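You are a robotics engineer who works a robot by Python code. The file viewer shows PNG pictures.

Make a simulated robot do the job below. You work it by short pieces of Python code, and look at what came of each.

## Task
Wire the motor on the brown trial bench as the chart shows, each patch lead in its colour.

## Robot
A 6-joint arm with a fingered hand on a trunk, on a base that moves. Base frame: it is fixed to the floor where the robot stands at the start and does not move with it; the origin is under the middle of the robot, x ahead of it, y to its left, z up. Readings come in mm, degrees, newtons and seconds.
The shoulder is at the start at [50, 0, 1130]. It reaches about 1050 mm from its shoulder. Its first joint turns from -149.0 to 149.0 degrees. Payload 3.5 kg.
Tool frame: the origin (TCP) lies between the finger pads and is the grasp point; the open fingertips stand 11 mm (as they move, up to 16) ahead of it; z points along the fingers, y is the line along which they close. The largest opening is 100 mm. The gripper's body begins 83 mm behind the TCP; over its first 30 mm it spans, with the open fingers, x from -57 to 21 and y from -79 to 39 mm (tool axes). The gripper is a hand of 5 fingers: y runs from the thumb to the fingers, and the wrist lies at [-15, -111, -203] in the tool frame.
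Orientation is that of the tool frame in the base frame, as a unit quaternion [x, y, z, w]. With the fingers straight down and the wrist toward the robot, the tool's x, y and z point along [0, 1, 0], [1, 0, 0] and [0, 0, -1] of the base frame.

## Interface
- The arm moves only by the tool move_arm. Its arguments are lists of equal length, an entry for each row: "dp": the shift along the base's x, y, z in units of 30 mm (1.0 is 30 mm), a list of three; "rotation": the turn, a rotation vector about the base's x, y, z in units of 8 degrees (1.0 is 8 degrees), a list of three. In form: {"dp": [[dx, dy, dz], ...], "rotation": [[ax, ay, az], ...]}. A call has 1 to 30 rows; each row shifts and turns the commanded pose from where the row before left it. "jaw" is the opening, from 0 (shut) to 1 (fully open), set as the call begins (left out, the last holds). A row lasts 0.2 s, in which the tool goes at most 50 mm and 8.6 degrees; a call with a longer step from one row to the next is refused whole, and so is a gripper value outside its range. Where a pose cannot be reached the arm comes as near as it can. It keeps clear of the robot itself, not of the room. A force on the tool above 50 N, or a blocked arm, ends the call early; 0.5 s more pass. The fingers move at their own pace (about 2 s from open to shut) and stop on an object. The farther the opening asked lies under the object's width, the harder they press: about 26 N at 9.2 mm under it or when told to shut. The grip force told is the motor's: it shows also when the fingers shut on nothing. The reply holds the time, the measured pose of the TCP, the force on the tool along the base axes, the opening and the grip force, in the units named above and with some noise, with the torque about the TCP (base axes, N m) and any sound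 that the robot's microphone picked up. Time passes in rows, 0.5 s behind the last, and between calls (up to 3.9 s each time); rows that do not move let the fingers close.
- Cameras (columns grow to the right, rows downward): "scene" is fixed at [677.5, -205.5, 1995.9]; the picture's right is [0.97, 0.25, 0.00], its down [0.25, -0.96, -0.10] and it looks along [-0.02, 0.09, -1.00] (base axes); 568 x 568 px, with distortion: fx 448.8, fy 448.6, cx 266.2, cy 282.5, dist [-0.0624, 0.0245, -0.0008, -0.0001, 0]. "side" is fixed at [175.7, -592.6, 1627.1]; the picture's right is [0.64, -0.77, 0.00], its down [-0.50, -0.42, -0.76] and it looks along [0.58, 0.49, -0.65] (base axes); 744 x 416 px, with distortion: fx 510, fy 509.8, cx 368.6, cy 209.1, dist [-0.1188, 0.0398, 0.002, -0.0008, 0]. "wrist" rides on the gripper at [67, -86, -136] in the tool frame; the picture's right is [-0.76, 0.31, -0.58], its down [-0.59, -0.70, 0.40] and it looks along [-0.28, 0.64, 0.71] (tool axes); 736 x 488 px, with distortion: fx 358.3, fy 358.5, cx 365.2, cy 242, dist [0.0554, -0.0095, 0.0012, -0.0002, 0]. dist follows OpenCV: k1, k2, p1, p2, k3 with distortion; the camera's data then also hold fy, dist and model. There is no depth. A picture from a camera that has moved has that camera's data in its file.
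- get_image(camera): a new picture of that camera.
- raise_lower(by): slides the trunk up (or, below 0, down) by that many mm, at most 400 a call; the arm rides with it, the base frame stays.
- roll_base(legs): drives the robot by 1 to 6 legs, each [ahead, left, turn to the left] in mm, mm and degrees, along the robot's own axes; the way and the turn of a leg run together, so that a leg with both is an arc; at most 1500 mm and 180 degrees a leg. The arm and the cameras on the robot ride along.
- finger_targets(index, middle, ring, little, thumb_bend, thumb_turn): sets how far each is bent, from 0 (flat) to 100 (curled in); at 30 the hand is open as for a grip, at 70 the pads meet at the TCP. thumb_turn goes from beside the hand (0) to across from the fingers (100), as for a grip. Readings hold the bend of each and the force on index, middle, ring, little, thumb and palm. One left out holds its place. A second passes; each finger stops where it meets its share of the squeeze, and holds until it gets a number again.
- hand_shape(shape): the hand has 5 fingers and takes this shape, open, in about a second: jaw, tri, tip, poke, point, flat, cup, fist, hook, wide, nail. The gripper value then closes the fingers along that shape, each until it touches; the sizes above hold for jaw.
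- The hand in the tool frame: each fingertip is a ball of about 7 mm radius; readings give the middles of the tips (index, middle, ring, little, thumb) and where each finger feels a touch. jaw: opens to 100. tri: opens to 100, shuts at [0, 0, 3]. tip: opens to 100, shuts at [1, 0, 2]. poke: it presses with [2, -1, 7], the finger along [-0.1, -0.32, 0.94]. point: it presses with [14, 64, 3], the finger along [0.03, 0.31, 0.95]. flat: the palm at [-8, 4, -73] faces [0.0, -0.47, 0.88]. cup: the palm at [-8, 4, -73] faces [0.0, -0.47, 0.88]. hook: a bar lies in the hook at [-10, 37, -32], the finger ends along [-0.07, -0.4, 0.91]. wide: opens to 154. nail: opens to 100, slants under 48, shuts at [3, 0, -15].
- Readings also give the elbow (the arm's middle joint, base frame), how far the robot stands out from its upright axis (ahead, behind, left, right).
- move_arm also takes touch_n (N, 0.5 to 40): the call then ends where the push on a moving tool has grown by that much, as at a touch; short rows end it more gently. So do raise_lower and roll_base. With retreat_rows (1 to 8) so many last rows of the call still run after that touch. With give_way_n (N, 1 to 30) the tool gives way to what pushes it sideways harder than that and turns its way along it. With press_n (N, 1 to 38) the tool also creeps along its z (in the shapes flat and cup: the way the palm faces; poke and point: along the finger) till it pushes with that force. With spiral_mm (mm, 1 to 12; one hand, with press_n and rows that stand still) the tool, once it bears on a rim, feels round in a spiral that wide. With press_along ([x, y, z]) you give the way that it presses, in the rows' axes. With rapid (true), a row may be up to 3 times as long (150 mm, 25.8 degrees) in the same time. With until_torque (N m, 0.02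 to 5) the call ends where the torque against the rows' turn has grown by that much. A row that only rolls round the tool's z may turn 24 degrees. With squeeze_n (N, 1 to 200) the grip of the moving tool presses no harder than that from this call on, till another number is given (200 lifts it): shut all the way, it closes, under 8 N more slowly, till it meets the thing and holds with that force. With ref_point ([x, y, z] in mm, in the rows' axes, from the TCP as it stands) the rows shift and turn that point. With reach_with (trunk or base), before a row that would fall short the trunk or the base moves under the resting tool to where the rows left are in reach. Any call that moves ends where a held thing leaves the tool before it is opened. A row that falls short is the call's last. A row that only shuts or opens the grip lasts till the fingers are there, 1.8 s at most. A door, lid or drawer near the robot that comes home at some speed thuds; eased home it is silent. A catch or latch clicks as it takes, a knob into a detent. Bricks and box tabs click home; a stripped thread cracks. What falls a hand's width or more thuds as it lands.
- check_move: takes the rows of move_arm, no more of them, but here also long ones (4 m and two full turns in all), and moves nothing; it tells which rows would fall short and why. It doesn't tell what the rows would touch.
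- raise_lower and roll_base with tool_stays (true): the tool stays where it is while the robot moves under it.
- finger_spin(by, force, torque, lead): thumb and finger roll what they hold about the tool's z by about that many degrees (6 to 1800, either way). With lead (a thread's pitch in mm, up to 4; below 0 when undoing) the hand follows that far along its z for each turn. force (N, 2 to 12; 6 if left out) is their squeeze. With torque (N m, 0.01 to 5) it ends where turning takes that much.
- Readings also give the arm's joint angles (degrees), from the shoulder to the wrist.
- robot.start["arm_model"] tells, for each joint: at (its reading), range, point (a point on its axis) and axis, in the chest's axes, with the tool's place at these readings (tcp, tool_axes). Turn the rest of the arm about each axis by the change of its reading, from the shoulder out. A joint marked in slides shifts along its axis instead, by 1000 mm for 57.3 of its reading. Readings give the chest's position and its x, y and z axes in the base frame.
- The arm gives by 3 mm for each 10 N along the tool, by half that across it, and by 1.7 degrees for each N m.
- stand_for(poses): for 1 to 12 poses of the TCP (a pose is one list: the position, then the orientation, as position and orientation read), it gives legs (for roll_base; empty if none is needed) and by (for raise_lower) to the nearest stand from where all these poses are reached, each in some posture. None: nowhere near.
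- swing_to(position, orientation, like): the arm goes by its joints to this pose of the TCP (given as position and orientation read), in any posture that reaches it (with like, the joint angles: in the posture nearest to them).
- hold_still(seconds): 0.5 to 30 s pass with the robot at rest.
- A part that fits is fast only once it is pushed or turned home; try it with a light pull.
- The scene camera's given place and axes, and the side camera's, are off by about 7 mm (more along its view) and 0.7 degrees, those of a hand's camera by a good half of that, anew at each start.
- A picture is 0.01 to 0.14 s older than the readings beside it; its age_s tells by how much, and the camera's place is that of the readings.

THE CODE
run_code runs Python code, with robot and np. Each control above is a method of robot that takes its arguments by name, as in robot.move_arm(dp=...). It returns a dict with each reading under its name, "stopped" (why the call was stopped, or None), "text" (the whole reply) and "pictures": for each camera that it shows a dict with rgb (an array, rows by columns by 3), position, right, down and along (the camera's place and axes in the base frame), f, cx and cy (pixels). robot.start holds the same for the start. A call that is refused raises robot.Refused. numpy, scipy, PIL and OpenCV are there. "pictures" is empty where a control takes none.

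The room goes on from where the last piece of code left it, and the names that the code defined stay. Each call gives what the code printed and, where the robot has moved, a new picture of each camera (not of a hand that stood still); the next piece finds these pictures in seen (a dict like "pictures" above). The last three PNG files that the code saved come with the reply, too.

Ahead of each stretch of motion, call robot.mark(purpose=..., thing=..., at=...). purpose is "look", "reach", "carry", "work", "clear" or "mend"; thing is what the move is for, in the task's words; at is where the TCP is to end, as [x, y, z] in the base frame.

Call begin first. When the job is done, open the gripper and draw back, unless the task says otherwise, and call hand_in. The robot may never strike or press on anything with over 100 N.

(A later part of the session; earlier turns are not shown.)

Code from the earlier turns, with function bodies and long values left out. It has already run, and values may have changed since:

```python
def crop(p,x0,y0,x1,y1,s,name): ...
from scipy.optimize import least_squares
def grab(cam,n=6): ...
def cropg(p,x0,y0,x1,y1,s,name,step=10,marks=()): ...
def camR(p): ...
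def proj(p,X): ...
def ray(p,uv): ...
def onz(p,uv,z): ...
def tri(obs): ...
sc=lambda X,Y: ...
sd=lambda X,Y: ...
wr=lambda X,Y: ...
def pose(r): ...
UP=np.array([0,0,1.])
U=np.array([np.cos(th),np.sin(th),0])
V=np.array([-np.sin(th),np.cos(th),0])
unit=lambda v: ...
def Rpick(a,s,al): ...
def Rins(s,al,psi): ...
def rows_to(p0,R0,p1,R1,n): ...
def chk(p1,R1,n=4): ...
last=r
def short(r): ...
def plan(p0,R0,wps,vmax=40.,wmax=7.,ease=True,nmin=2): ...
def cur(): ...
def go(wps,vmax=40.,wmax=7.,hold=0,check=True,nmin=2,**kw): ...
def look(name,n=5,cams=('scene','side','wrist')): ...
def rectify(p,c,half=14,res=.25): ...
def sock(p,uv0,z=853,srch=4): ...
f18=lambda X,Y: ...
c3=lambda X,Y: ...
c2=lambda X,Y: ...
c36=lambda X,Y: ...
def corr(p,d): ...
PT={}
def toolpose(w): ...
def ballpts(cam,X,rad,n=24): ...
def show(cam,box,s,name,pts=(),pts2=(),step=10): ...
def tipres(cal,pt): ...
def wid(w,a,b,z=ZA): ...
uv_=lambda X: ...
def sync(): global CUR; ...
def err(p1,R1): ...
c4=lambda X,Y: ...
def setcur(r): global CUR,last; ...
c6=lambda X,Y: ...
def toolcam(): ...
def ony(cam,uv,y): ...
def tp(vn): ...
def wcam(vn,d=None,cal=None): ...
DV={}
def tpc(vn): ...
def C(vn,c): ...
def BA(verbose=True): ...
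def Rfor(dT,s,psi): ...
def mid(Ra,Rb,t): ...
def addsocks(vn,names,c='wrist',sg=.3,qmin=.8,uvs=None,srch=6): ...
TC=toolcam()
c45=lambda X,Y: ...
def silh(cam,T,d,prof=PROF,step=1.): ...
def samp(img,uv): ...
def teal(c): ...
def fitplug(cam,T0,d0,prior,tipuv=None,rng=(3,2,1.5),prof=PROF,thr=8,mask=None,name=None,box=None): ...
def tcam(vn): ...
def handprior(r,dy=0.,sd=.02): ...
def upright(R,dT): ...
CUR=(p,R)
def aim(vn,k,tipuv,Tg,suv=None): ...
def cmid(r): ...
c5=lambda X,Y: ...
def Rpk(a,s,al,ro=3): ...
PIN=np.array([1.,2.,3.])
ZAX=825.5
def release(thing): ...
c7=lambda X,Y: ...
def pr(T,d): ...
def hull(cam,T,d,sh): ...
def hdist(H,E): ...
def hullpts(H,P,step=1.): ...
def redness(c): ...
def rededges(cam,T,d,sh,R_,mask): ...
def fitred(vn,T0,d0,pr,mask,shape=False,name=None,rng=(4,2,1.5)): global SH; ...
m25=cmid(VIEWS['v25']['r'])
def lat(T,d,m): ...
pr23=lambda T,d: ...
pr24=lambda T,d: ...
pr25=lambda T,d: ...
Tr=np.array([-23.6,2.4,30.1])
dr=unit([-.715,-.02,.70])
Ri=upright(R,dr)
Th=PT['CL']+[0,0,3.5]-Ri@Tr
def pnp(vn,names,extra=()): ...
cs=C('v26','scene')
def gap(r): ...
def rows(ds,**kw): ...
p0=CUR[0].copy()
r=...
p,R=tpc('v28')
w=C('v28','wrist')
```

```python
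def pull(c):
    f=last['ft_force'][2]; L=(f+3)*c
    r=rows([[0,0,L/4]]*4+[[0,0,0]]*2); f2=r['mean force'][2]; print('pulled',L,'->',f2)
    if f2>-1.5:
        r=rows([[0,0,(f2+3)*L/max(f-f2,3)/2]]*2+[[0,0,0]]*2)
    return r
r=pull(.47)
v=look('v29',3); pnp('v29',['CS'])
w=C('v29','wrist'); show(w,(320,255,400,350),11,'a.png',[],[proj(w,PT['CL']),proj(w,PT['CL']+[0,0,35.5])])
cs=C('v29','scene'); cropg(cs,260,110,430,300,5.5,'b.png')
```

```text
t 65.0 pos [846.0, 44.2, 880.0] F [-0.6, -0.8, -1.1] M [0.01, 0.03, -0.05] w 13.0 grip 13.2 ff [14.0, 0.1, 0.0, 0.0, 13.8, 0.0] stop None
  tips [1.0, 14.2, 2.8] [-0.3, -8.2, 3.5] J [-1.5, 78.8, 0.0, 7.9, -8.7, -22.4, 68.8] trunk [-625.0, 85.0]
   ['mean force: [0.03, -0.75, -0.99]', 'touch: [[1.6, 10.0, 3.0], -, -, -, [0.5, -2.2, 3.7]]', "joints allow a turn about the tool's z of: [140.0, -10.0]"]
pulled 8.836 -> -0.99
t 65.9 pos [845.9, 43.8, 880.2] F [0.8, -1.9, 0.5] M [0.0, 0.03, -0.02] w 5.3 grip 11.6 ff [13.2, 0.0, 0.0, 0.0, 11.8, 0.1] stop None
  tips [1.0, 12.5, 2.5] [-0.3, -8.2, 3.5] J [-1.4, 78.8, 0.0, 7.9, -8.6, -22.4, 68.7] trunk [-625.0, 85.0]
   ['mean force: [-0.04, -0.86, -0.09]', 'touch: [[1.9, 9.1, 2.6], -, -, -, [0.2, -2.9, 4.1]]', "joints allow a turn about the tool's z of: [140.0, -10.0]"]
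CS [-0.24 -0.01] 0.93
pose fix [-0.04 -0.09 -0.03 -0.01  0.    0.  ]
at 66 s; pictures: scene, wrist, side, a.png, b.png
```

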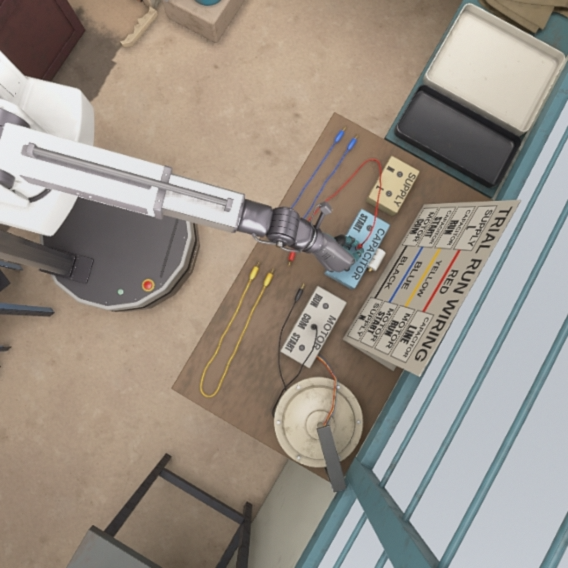

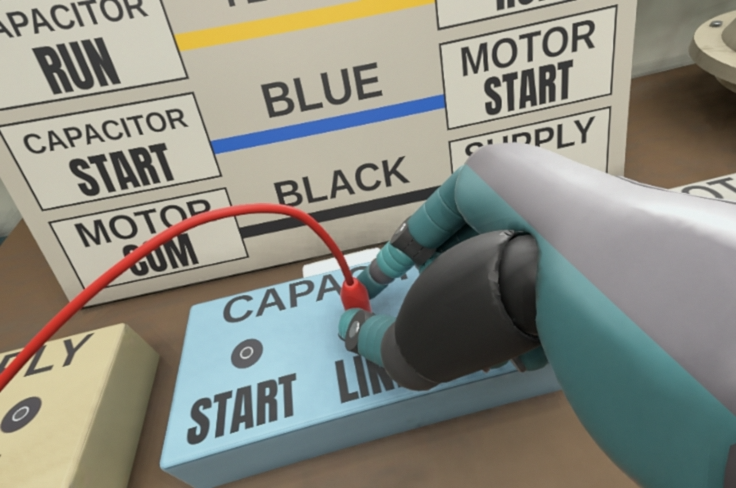

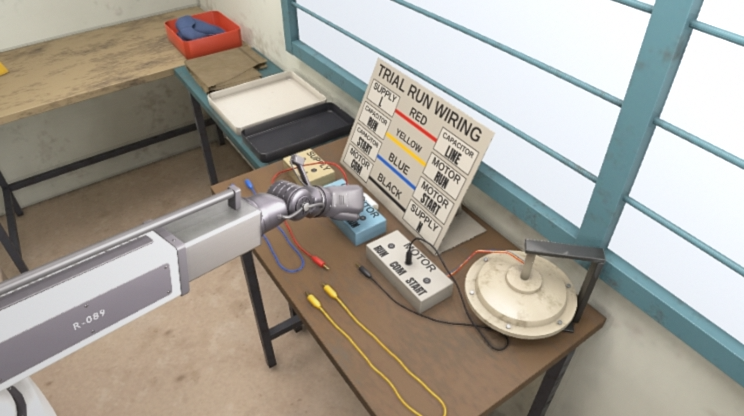

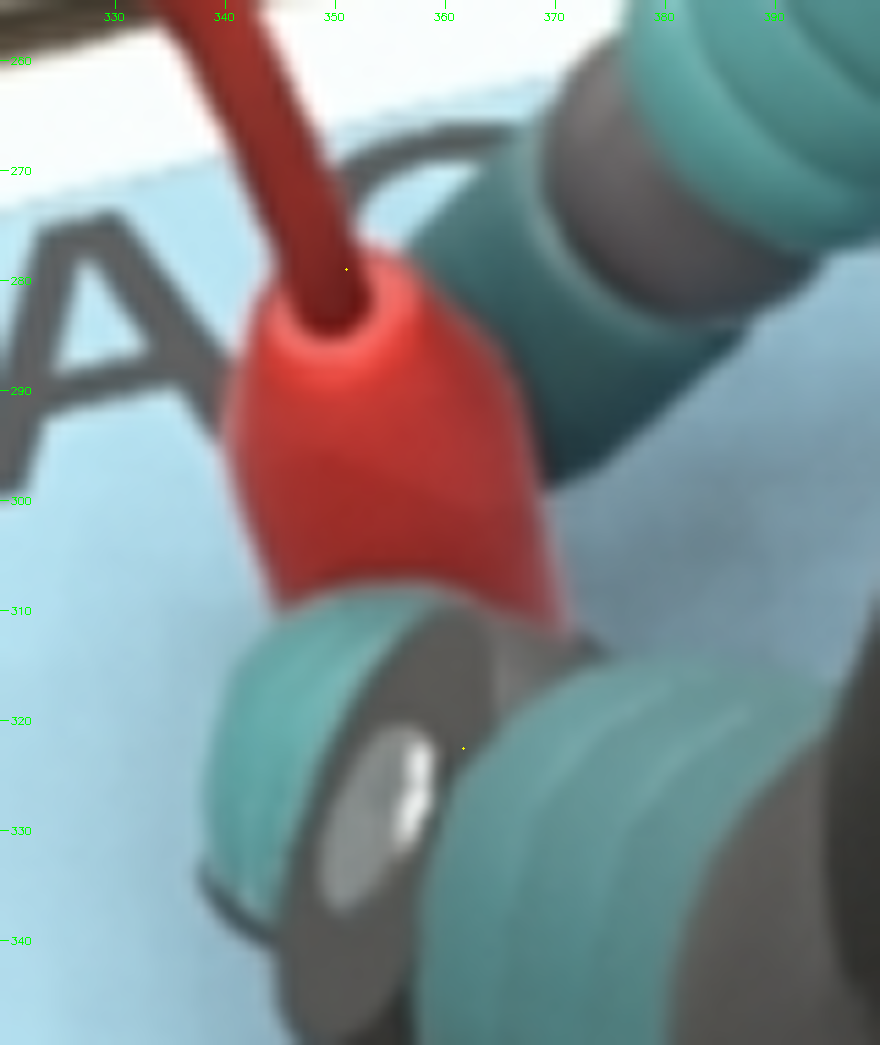

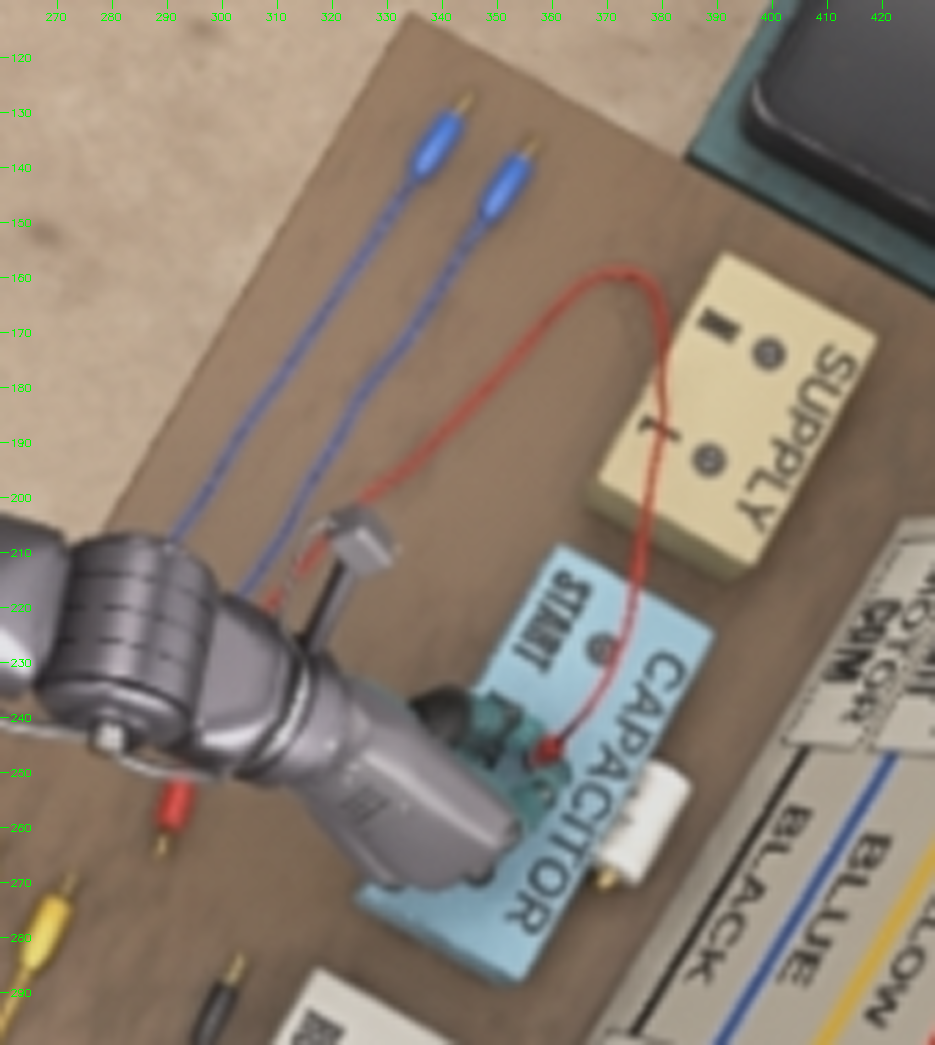

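```python
r=rows([[0,0,1.3]]*2+[[0,0,0]]*2)
if r['mean force'][2]<-1.5:
    release('red patch lead, first plug')
    v=look('v30',4); cs=C('v30','scene')
    cropg(cs,275,230,315,280,18,'a.png',5); cropg(v['side'],300,150,390,280,8,'b.png')
```

```text
t 66.9 pos [847.3, 44.0, 880.9] F [-1.6, -0.9, -7.3] M [0.04, 0.06, -0.02] w 5.2 grip 26.1 ff [20.8, 0.0, 0.1, 0.1, 20.8, 0.0] stop None
  tips [1.0, 12.5, 2.5] [-2.0, -8.4, 3.3] J [-1.4, 78.9, 0.0, 7.9, -8.5, -22.7, 68.5] trunk [-625.0, 85.0]
   ['mean force: [-0.57, -0.78, -5.67]', 'touch: [[0.3, 8.4, 2.7], -, -, -, [0.4, -2.6, 3.8]]', "joints allow a turn about the tool's z of: [140.0, -10.0]"]
t 69.1 pos [830.0, 28.3, 887.3] F [-0.3, 0.6, 0.6] M [0.0, 0.01, -0.01] w 25.6 grip 0.1 ff [0.0, 0.0, 0.1, 0.0, 0.1, 0.1] stop None
  tips [-0.2, 20.4, 3.6] [0.1, -22.4, 3.1] J [0.0, 79.1, 0.0, 6.9, -5.5, -22.5, 64.9] trunk [-625.0, 85.0]
   ["joints allow a turn about the tool's z of: [140.0, -10.0]"]
at 69 s; pictures: scene, wrist, side, a.png, b.png
```

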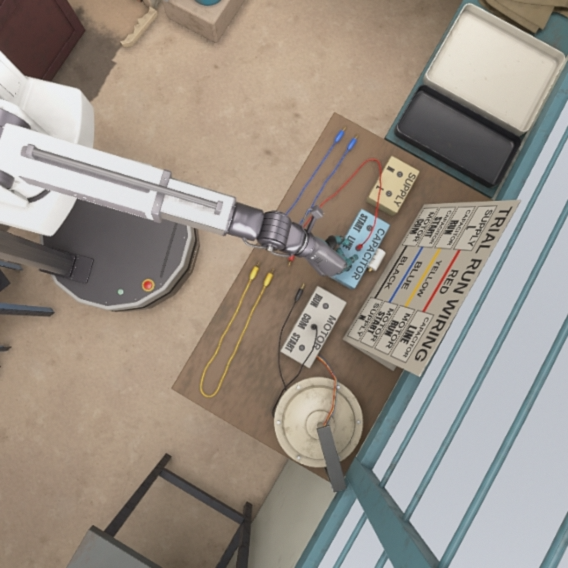

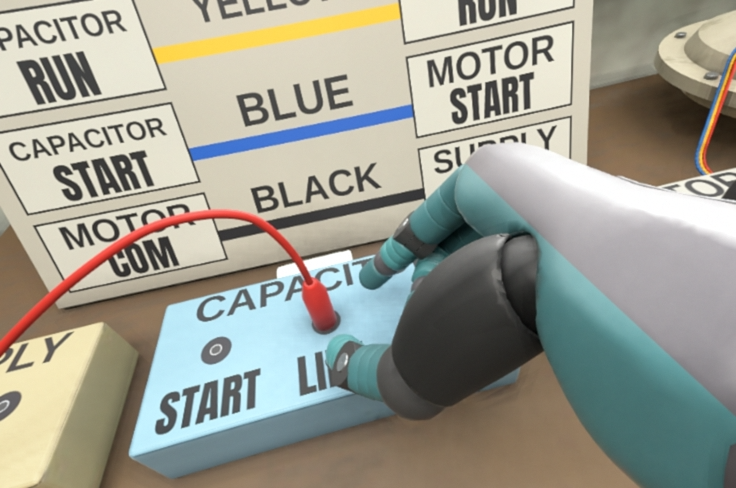

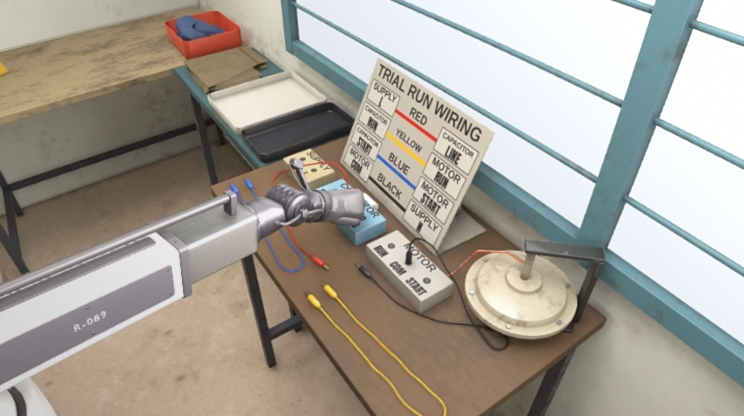

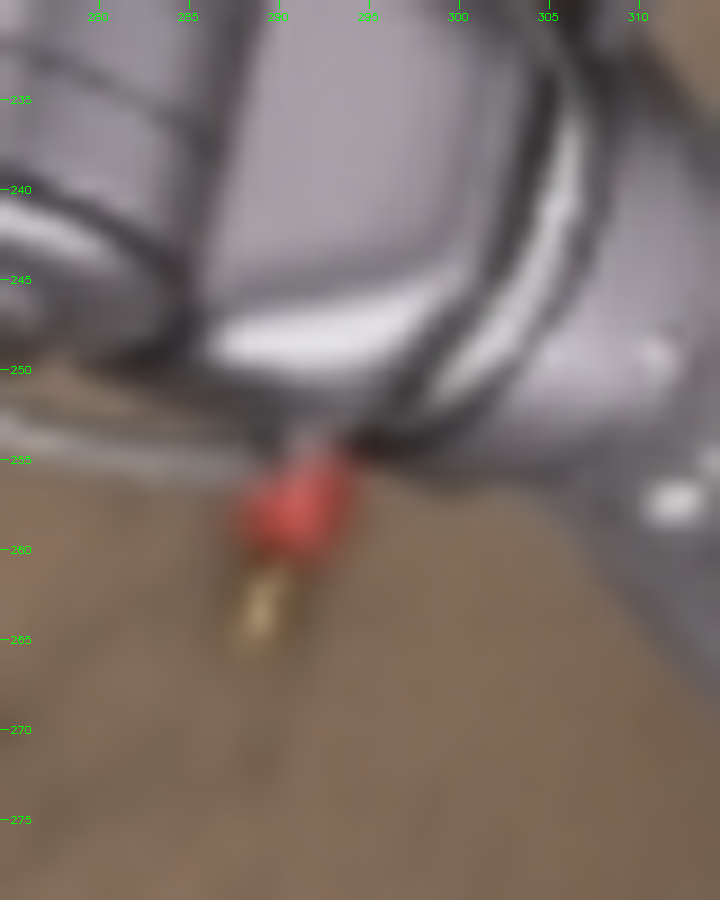

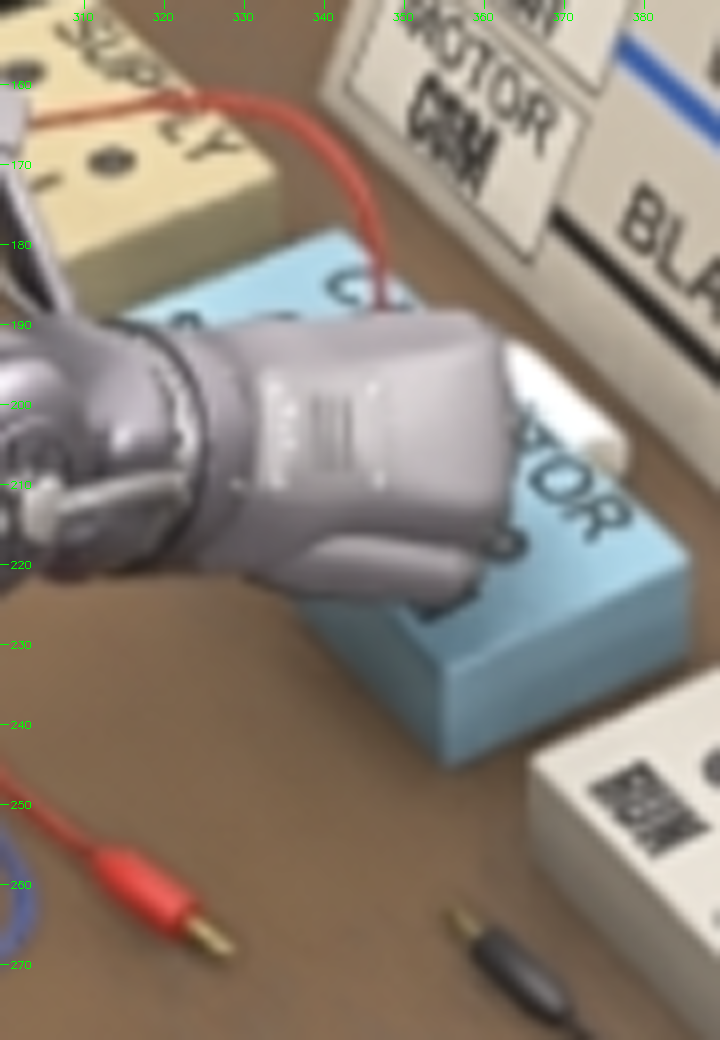

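```python
cs=C('v30','side')
t=onz(cs,(328.5,268.4),ZAX); b=onz(cs,(311.8,256.5),ZAX); print(t,b,onz(C('v30','scene'),(288.2,265.6),ZAX))
a=unit(t-b); print(a); Rg=Rpk(a,-1,48); G=t-35*a+[0,0,3]; Tg=G-Rg@PIN
robot.mark(purpose='reach',thing='red patch lead, second plug',at=list(Tg))
p,R=CUR
r=go([(np.array([790,8,905.]),mid(R,Rg,.15)),(np.array([725,-5,895.]),mid(R,Rg,.7)),(Tg+[0,0,20],Rg)],vmax=28,wmax=7.); print(CUR[0]-Tg)
v=look('v31')
w=C('v31','wrist'); T0=G+35*a-[0,0,3]; show(w,(270,240,400,360),8,'a.png',np.r_[hullpts(*hull(w,T0,a,[6.4,44,53,3.3]))[0],[proj(w,T0)]])
cs=C('v31','side'); show(cs,(290,225,350,280),16,'b.png',[proj(cs,T0),proj(cs,T0-53*a)],step=5)
cs=C('v31','scene'); show(cs,(270,230,320,280),18,'c.png',[proj(cs,T0),proj(cs,T0-53*a)],step=5)
```

```text
[693.61 -40.15 825.5 ] [695.67  12.32 825.5 ] [691.95 -40.05 825.5 ]
[-0.04 -1.    0.  ]
t 72.8 pos [694.2, -2.9, 852.4] F [-0.2, -0.3, -0.4] M [0.04, -0.04, -0.02] w 25.6 grip 0.0 ff [0.0, 0.0, 0.0, 0.0, 0.1, 0.0] stop None
  tips [-0.2, 20.4, 3.6] [0.1, -22.4, 3.1] J [-14.6, 77.4, 0.0, 5.6, -57.6, -60.5, 21.0] trunk [-625.0, 85.0]
   ["joints allow a turn about the tool's z of: [100.0, -90.0]"]
[ 0.8   1.09 21.21]
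at 73 s; pictures: scene, wrist, side, a.png, b.png, c.png
```

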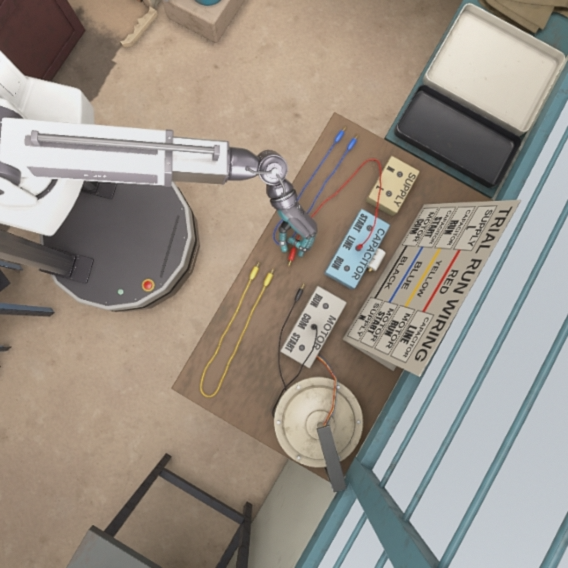

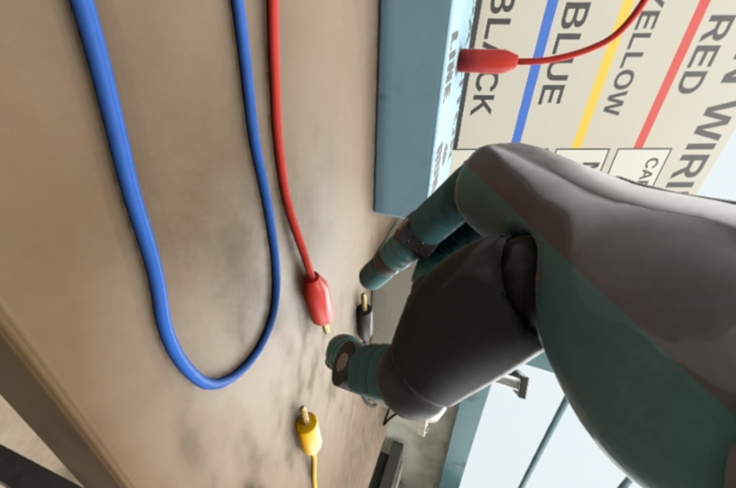

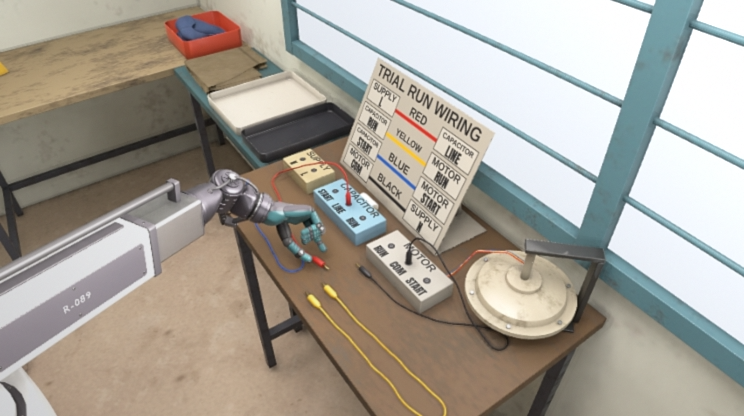

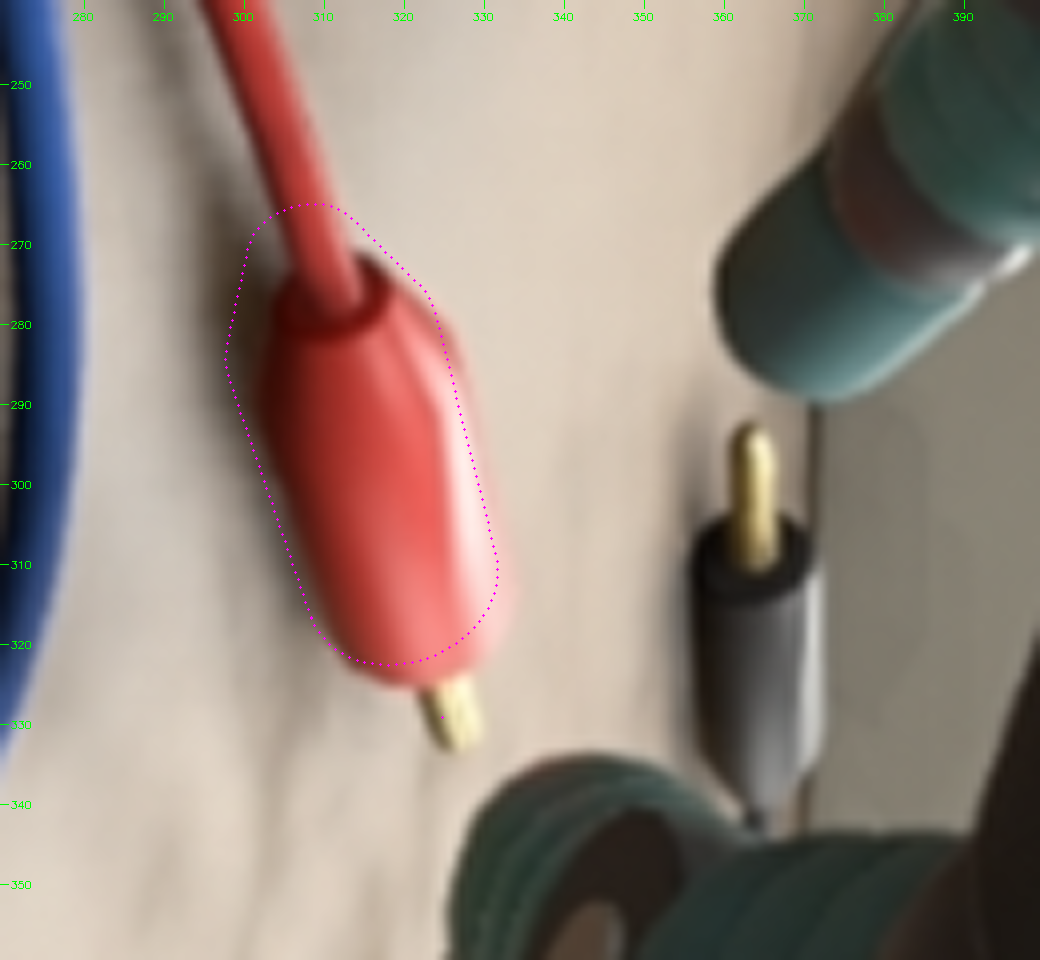

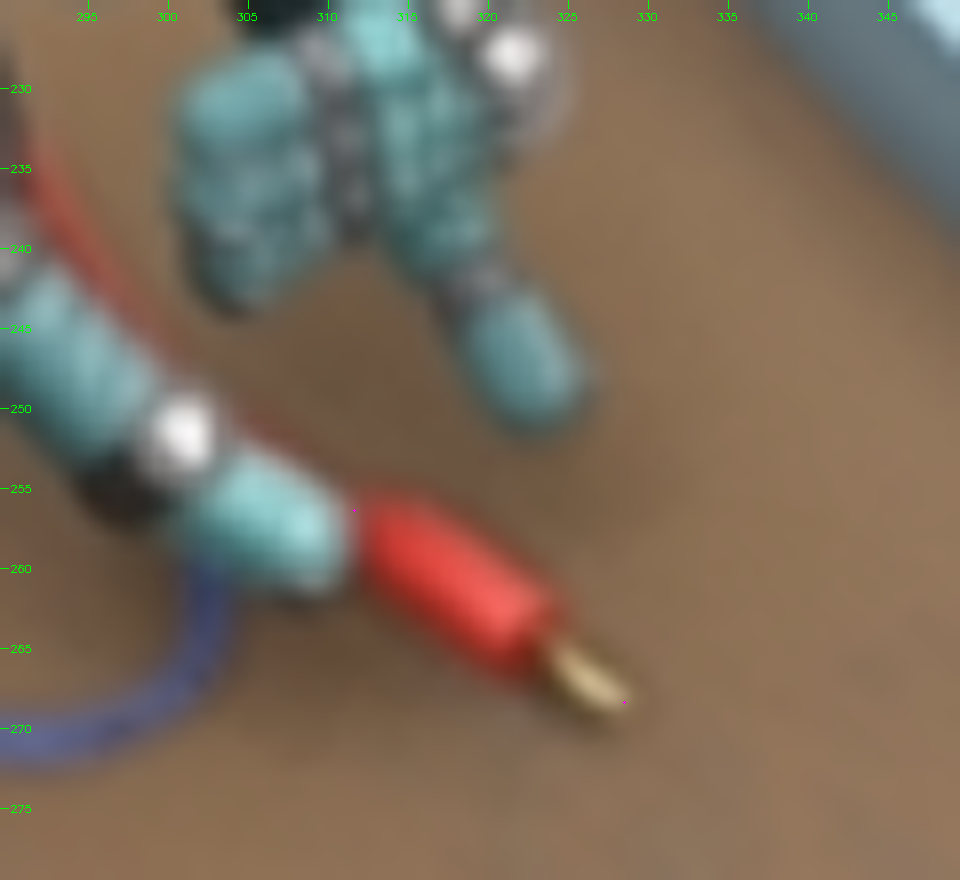

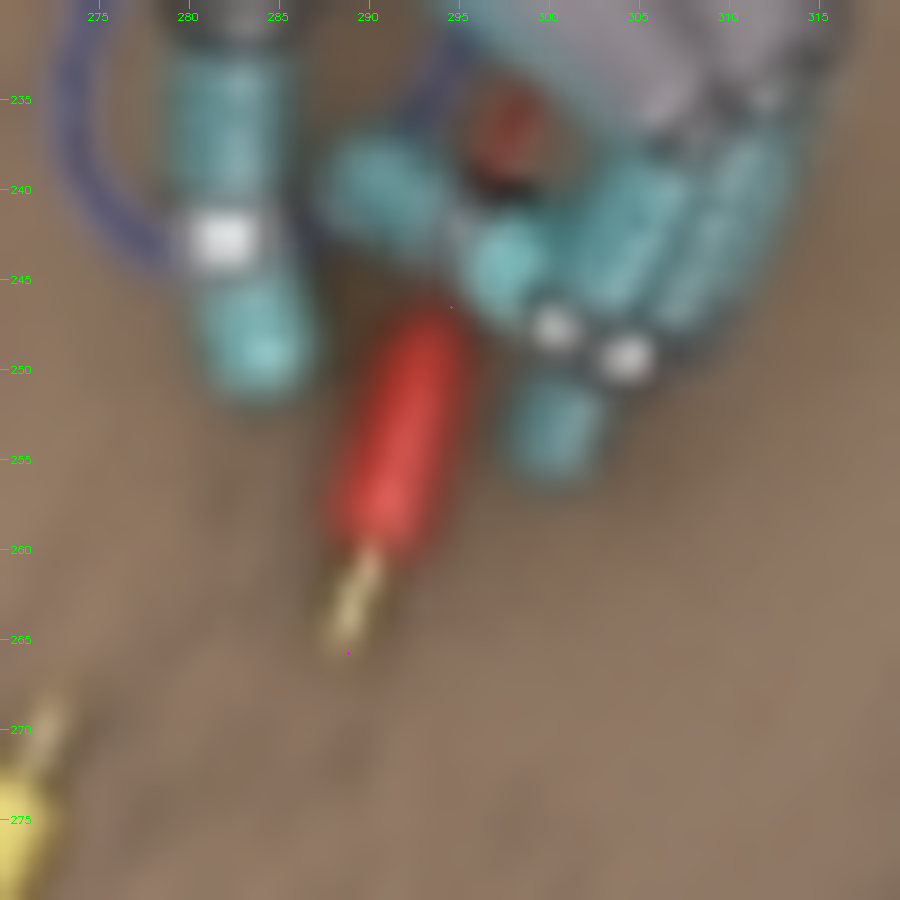

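```python
a=unit([-.025,-1,0]); Rg=Rpk(a,-1,48); G=np.array([692.4,-40.1,ZAX+3])-35*a; Tg=G-Rg@PIN
r=go([(Tg+[0,0,10],Rg),(Tg+[0,0,-5],Rg)],vmax=3.2,touch_n=4.); print(CUR[0]-Tg)
v=look('v32',4)
if abs((CUR[0]-Tg)[2])<2.5:
    r=rows([[0,0,-.8]]*2+[[0,0,0]]*6,jaw=0.); print(gap(r))
    v=look('v33',4)
    show(tcam('v33'),(320,255,400,350),11,'b.png')
show(tcam('v32'),(320,255,400,350),11,'a.png')
```

```text
t 75.2 pos [691.0, -3.3, 830.3] F [0.9, 0.2, 0.4] M [0.04, 0.01, 0.02] w 25.6 grip 0.0 ff [0.8, 0.0, 0.0, 0.0, 0.0, 0.1] stop stopped in row 10: the force on the tool changed by as much as was asked; the commanded pose now lies on the row's line, as far along as the tool got
  tips [-0.2, 20.4, 3.6] [0.1, -22.4, 3.1] J [-14.3, 75.3, 0.0, 5.6, -58.1, -58.7, 22.7] trunk [-625.0, 85.0]
   ['touch: [[2.6, 26.3, 11.7], -, -, -, -]', "joints allow a turn about the tool's z of: [100.0, -90.0]", "stopped in row 10: the force on the tool changed by as much as was asked; the commanded pose now lies on the row's line, as far along as the tool got"]
[ 0.25  0.33 -0.45]
t 77.9 pos [692.5, -3.5, 830.1] F [1.7, -0.6, 5.3] M [-0.03, -0.07, -0.01] w 8.5 grip 25.6 ff [27.0, 0.1, 0.1, 0.0, 22.8, 0.1] stop None
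  tips [1.0, 14.0, 2.9] [0.1, -7.4, 2.0] J [-14.4, 75.3, 0.0, 5.7, -58.3, -58.7, 22.9] trunk [-625.0, 85.0]
   ['mean force: [1.49, -0.17, 5.47]', 'touch: [[1.0, 11.1, 3.9], -, -, -, [0.7, -3.0, 3.2]]', "joints allow a turn about the tool's z of: [100.0, -90.0]"]
21.4
at 78 s; pictures: scene, wrist, side, b.png, a.png
```

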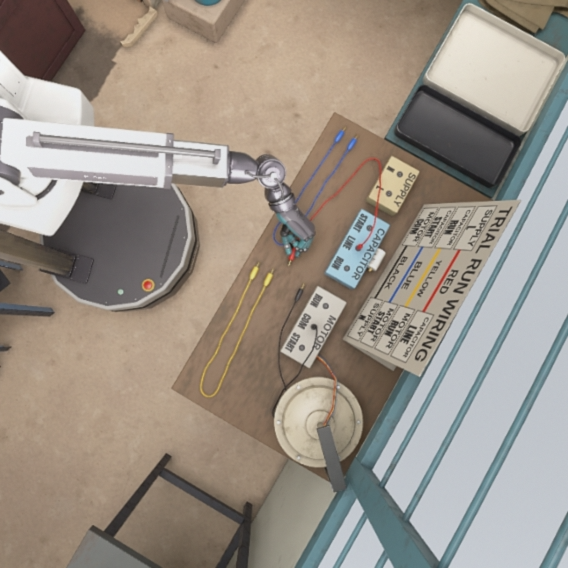

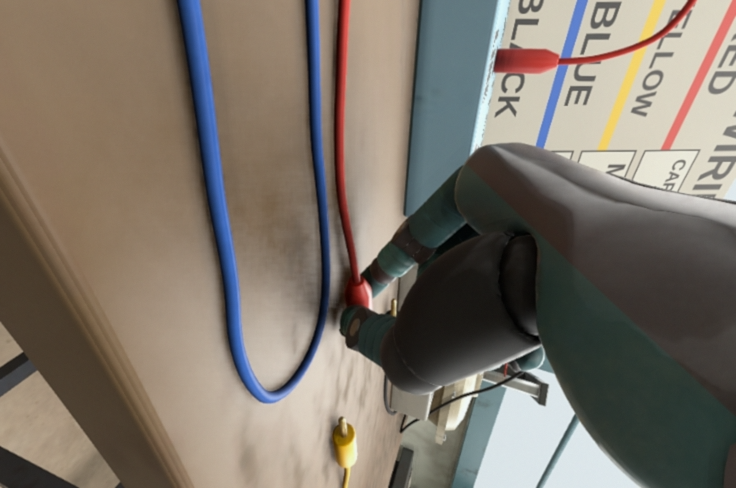

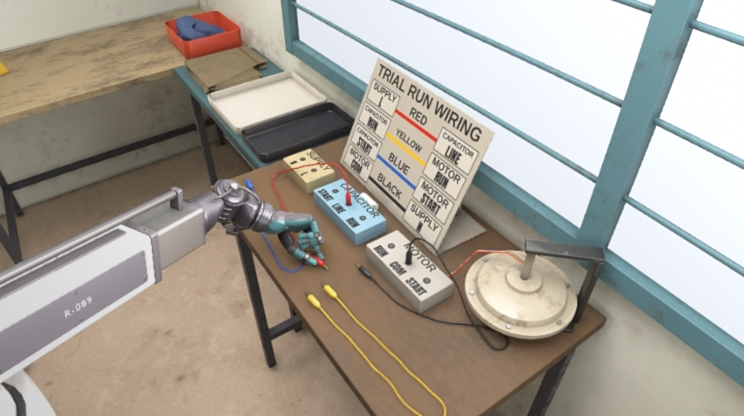

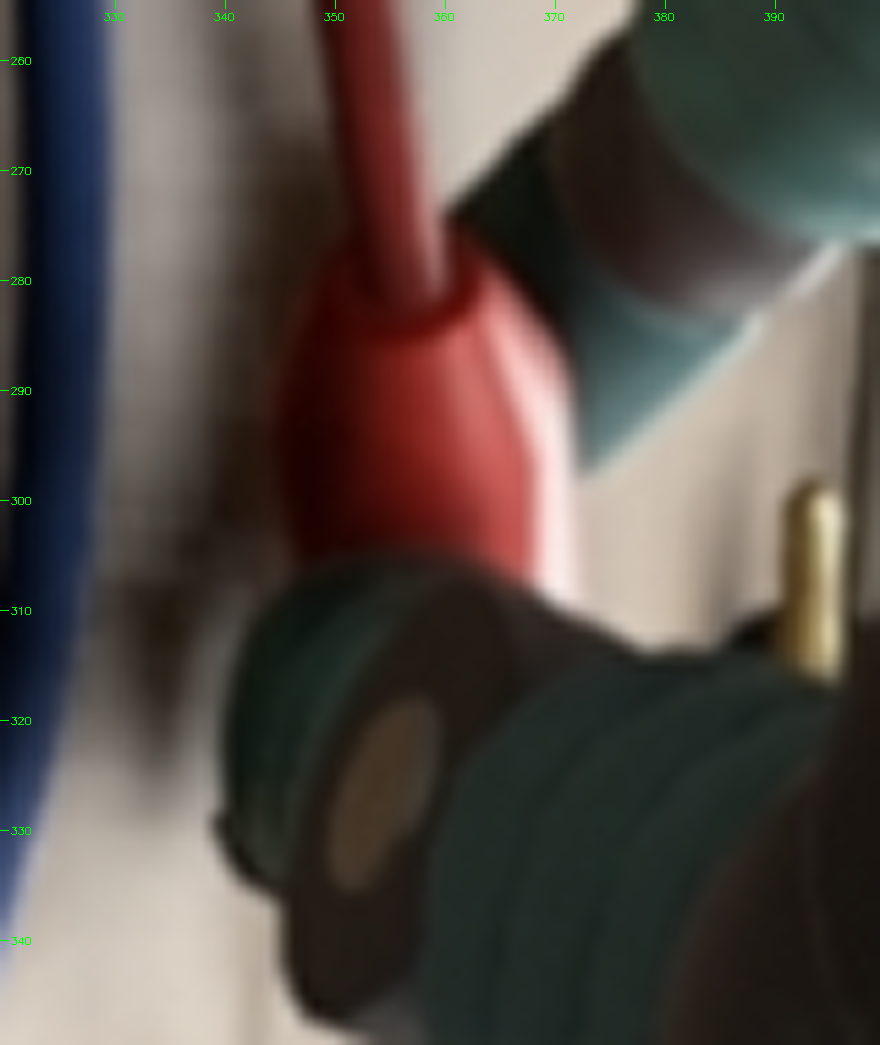

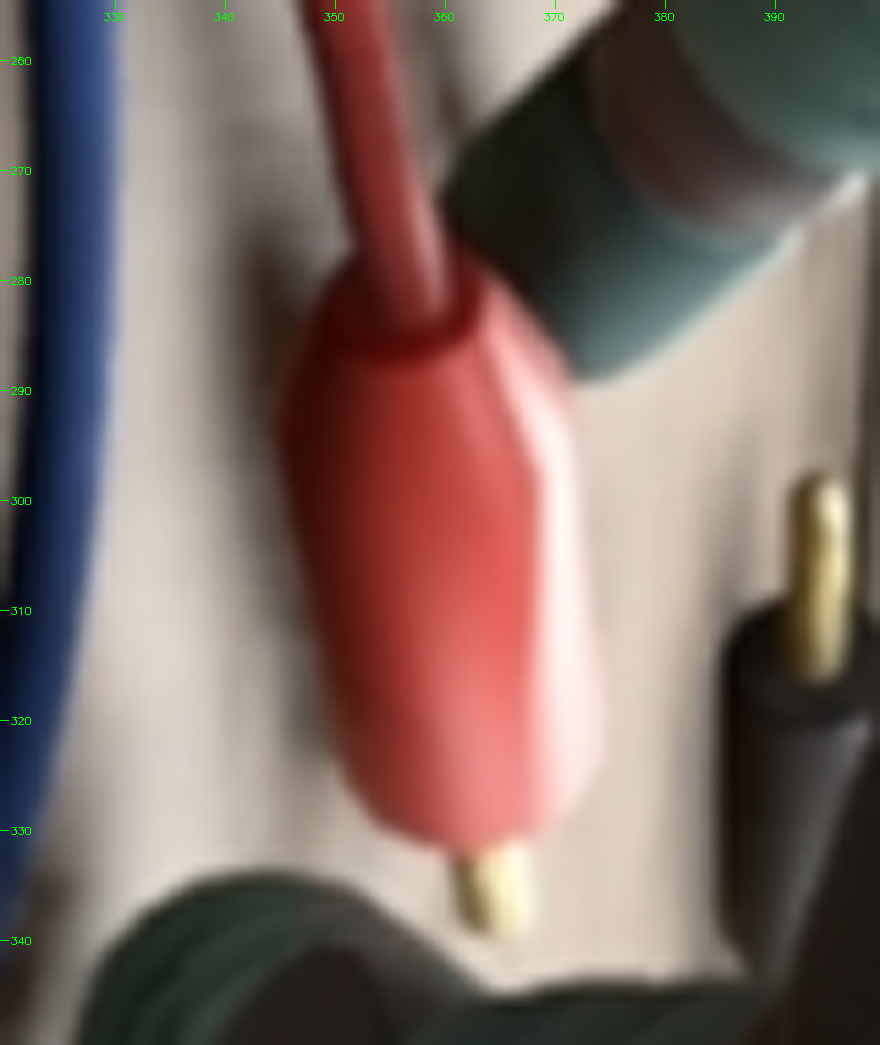

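```python
W=lambda u,v,z:U*u+V*v+UP*z
Tr=np.array([-23.4,3.2,30.]); dr=unit([-.70,-.01,.715])
Ri=Rfor(dr,-1,-40); Th=PT['SL']+[0,0,22]-Ri@Tr; print(Th)
p,R=CUR
robot.mark(purpose='carry',thing='red patch lead, second plug to SUPPLY L',at=list(Th))
r=go([(p+[0,0,12],R),(p+[0,6,80],mid(R,Ri,.1)),(W(665,250,1030),mid(R,Ri,.5)),(W(690,340,1085),mid(R,Ri,.8))],vmax=30,wmax=6.5)
v=look('v34',3)
cropg(v['side'],180,40,420,300,4.5,'b.png',20); cropg(v['scene'],240,90,440,290,5,'c.png',20)
```

```text
[890.55 204.31 919.28]
t 81.4 pos [754.7, 143.3, 1083.2] F [0.8, 0.9, 0.1] M [-0.02, 0.01, 0.01] w 5.5 grip 12.1 ff [14.2, 0.0, 0.0, 0.0, 14.8, 0.0] stop None
  tips [0.7, 13.0, 3.5] [0.0, -7.3, 3.1] J [-17.0, 101.3, 0.0, 5.4, -30.6, -60.1, 75.4] trunk [-625.0, 85.0]
   ['touch: [[1.8, 9.1, 4.5], -, -, -, [1.7, -2.3, 2.6]]', "joints allow a turn about the tool's z of: [110.0, -220.0]"]
at 83 s; pictures: scene, wrist, side, b.png, c.png
```

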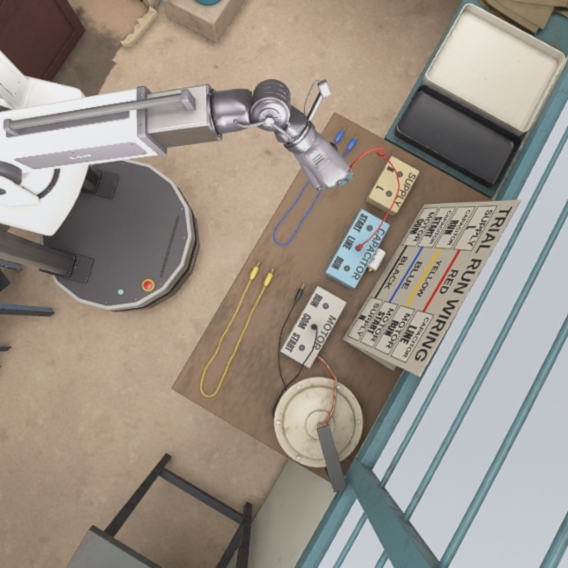

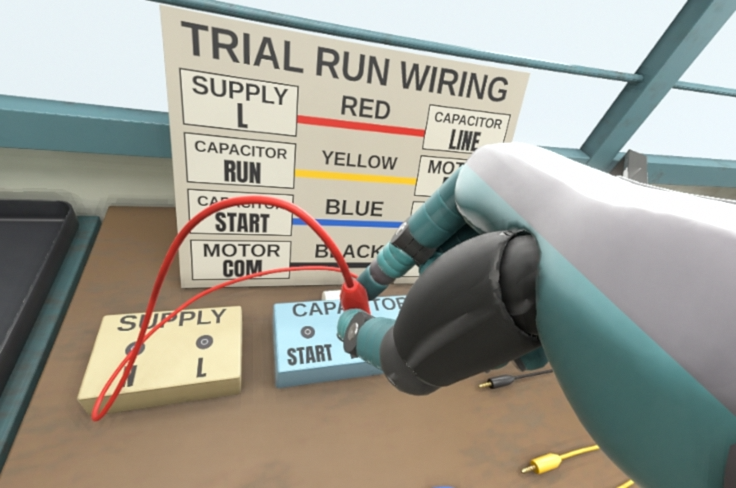

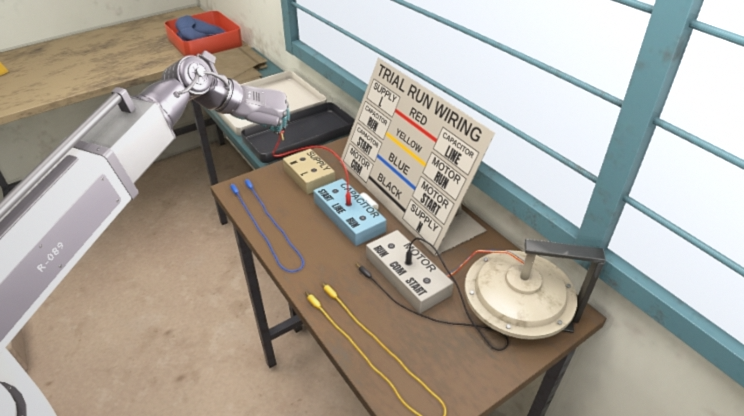

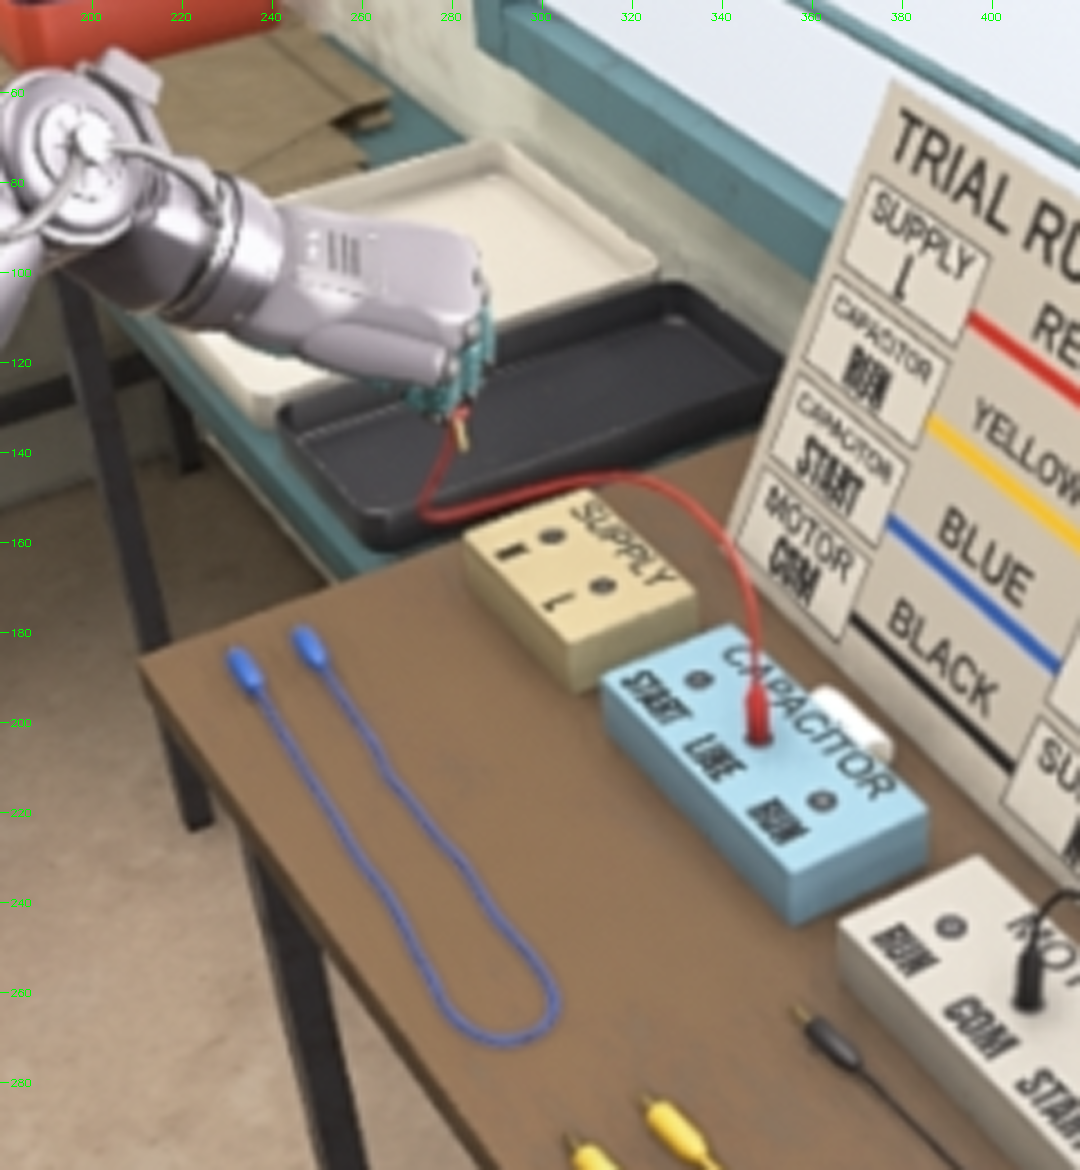

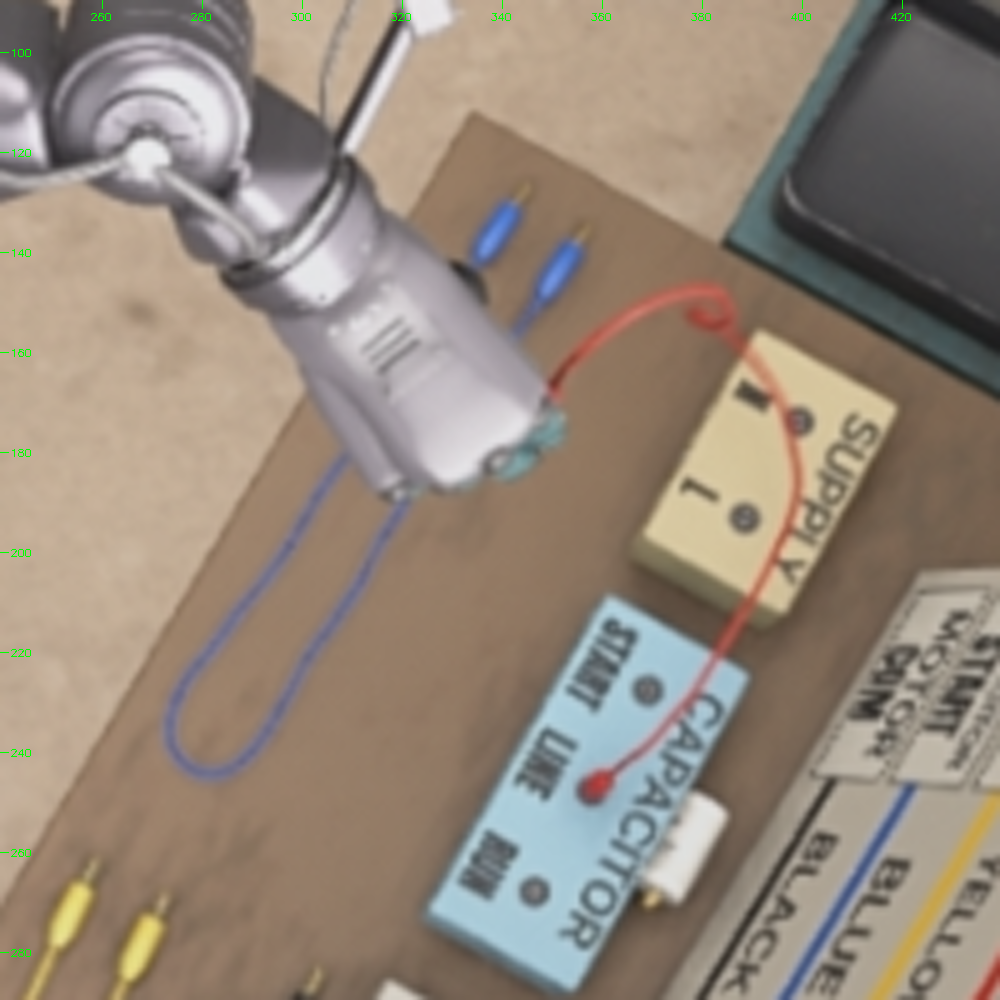

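```python
pnp('v34',['CS','SL'])
p,R=tpc('v34'); cs=C('v34','side')
show(cs,(265,115,300,150),24,'a.png',[proj(cs,p+R@(Tr-s*dr)) for s in(0,9,18)],step=5)
show(tcam('v34'),(320,255,400,350),11,'b.png',np.r_[hullpts(*hull(TC,Tr,dr,[6.4,44,53,3.3]))[0],[proj(TC,Tr),proj(TC,Tr-53*dr)]])
def trace(ca,pa,cb,pb):
    pb=np.array(pb); L=np.r_[0,np.cumsum(np.linalg.norm(np.diff(pb,axis=0),axis=1))]; t=np.arange(0,L[-1],.5); Q=np.c_[np.interp(t,L,pb[:,0]),np.interp(t,L,pb[:,1])]
    for q in pa:
        best=min((tri([(ca,np.array(q)),(cb,x)]) for x in Q),key=lambda o:np.abs(o[1]).sum()); print(uv_(best[0]),round(best[0][2]),np.abs(best[1]).sum().round(1))
f5=lambda X,Y:np.array([X/5+239.5,Y/5+89.5]); f45=lambda X,Y:np.array([X/4.5+179.5,Y/4.5+39.5])
trace(C('v34','scene'),[f5(660,740),f5(720,660),f5(770,570),f5(797,490),f5(785,400),f5(745,335)],cs,[f45(757,680),f45(750,600),f45(725,540),f45(680,495),f45(620,475),f45(540,490),f45(470,512),f45(435,518)])
```

```text
CS [ 1.75 -0.07] 0.97
SL [ 2.12 -0.01] 0.97
pose fix [ 0.26  0.76  0.01  0.2  -0.07  0.1 ]
[820.04 290.2 ] 927 0.0
[823.66 330.78] 952 0.0
[824.04 382.83] 948 0.0
[818.47 430.6 ] 932 0.0
[794.39 480.51] 904 0.0
[762.22 508.12] 887 0.3
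at 83 s; pictures: a.png, b.png
```

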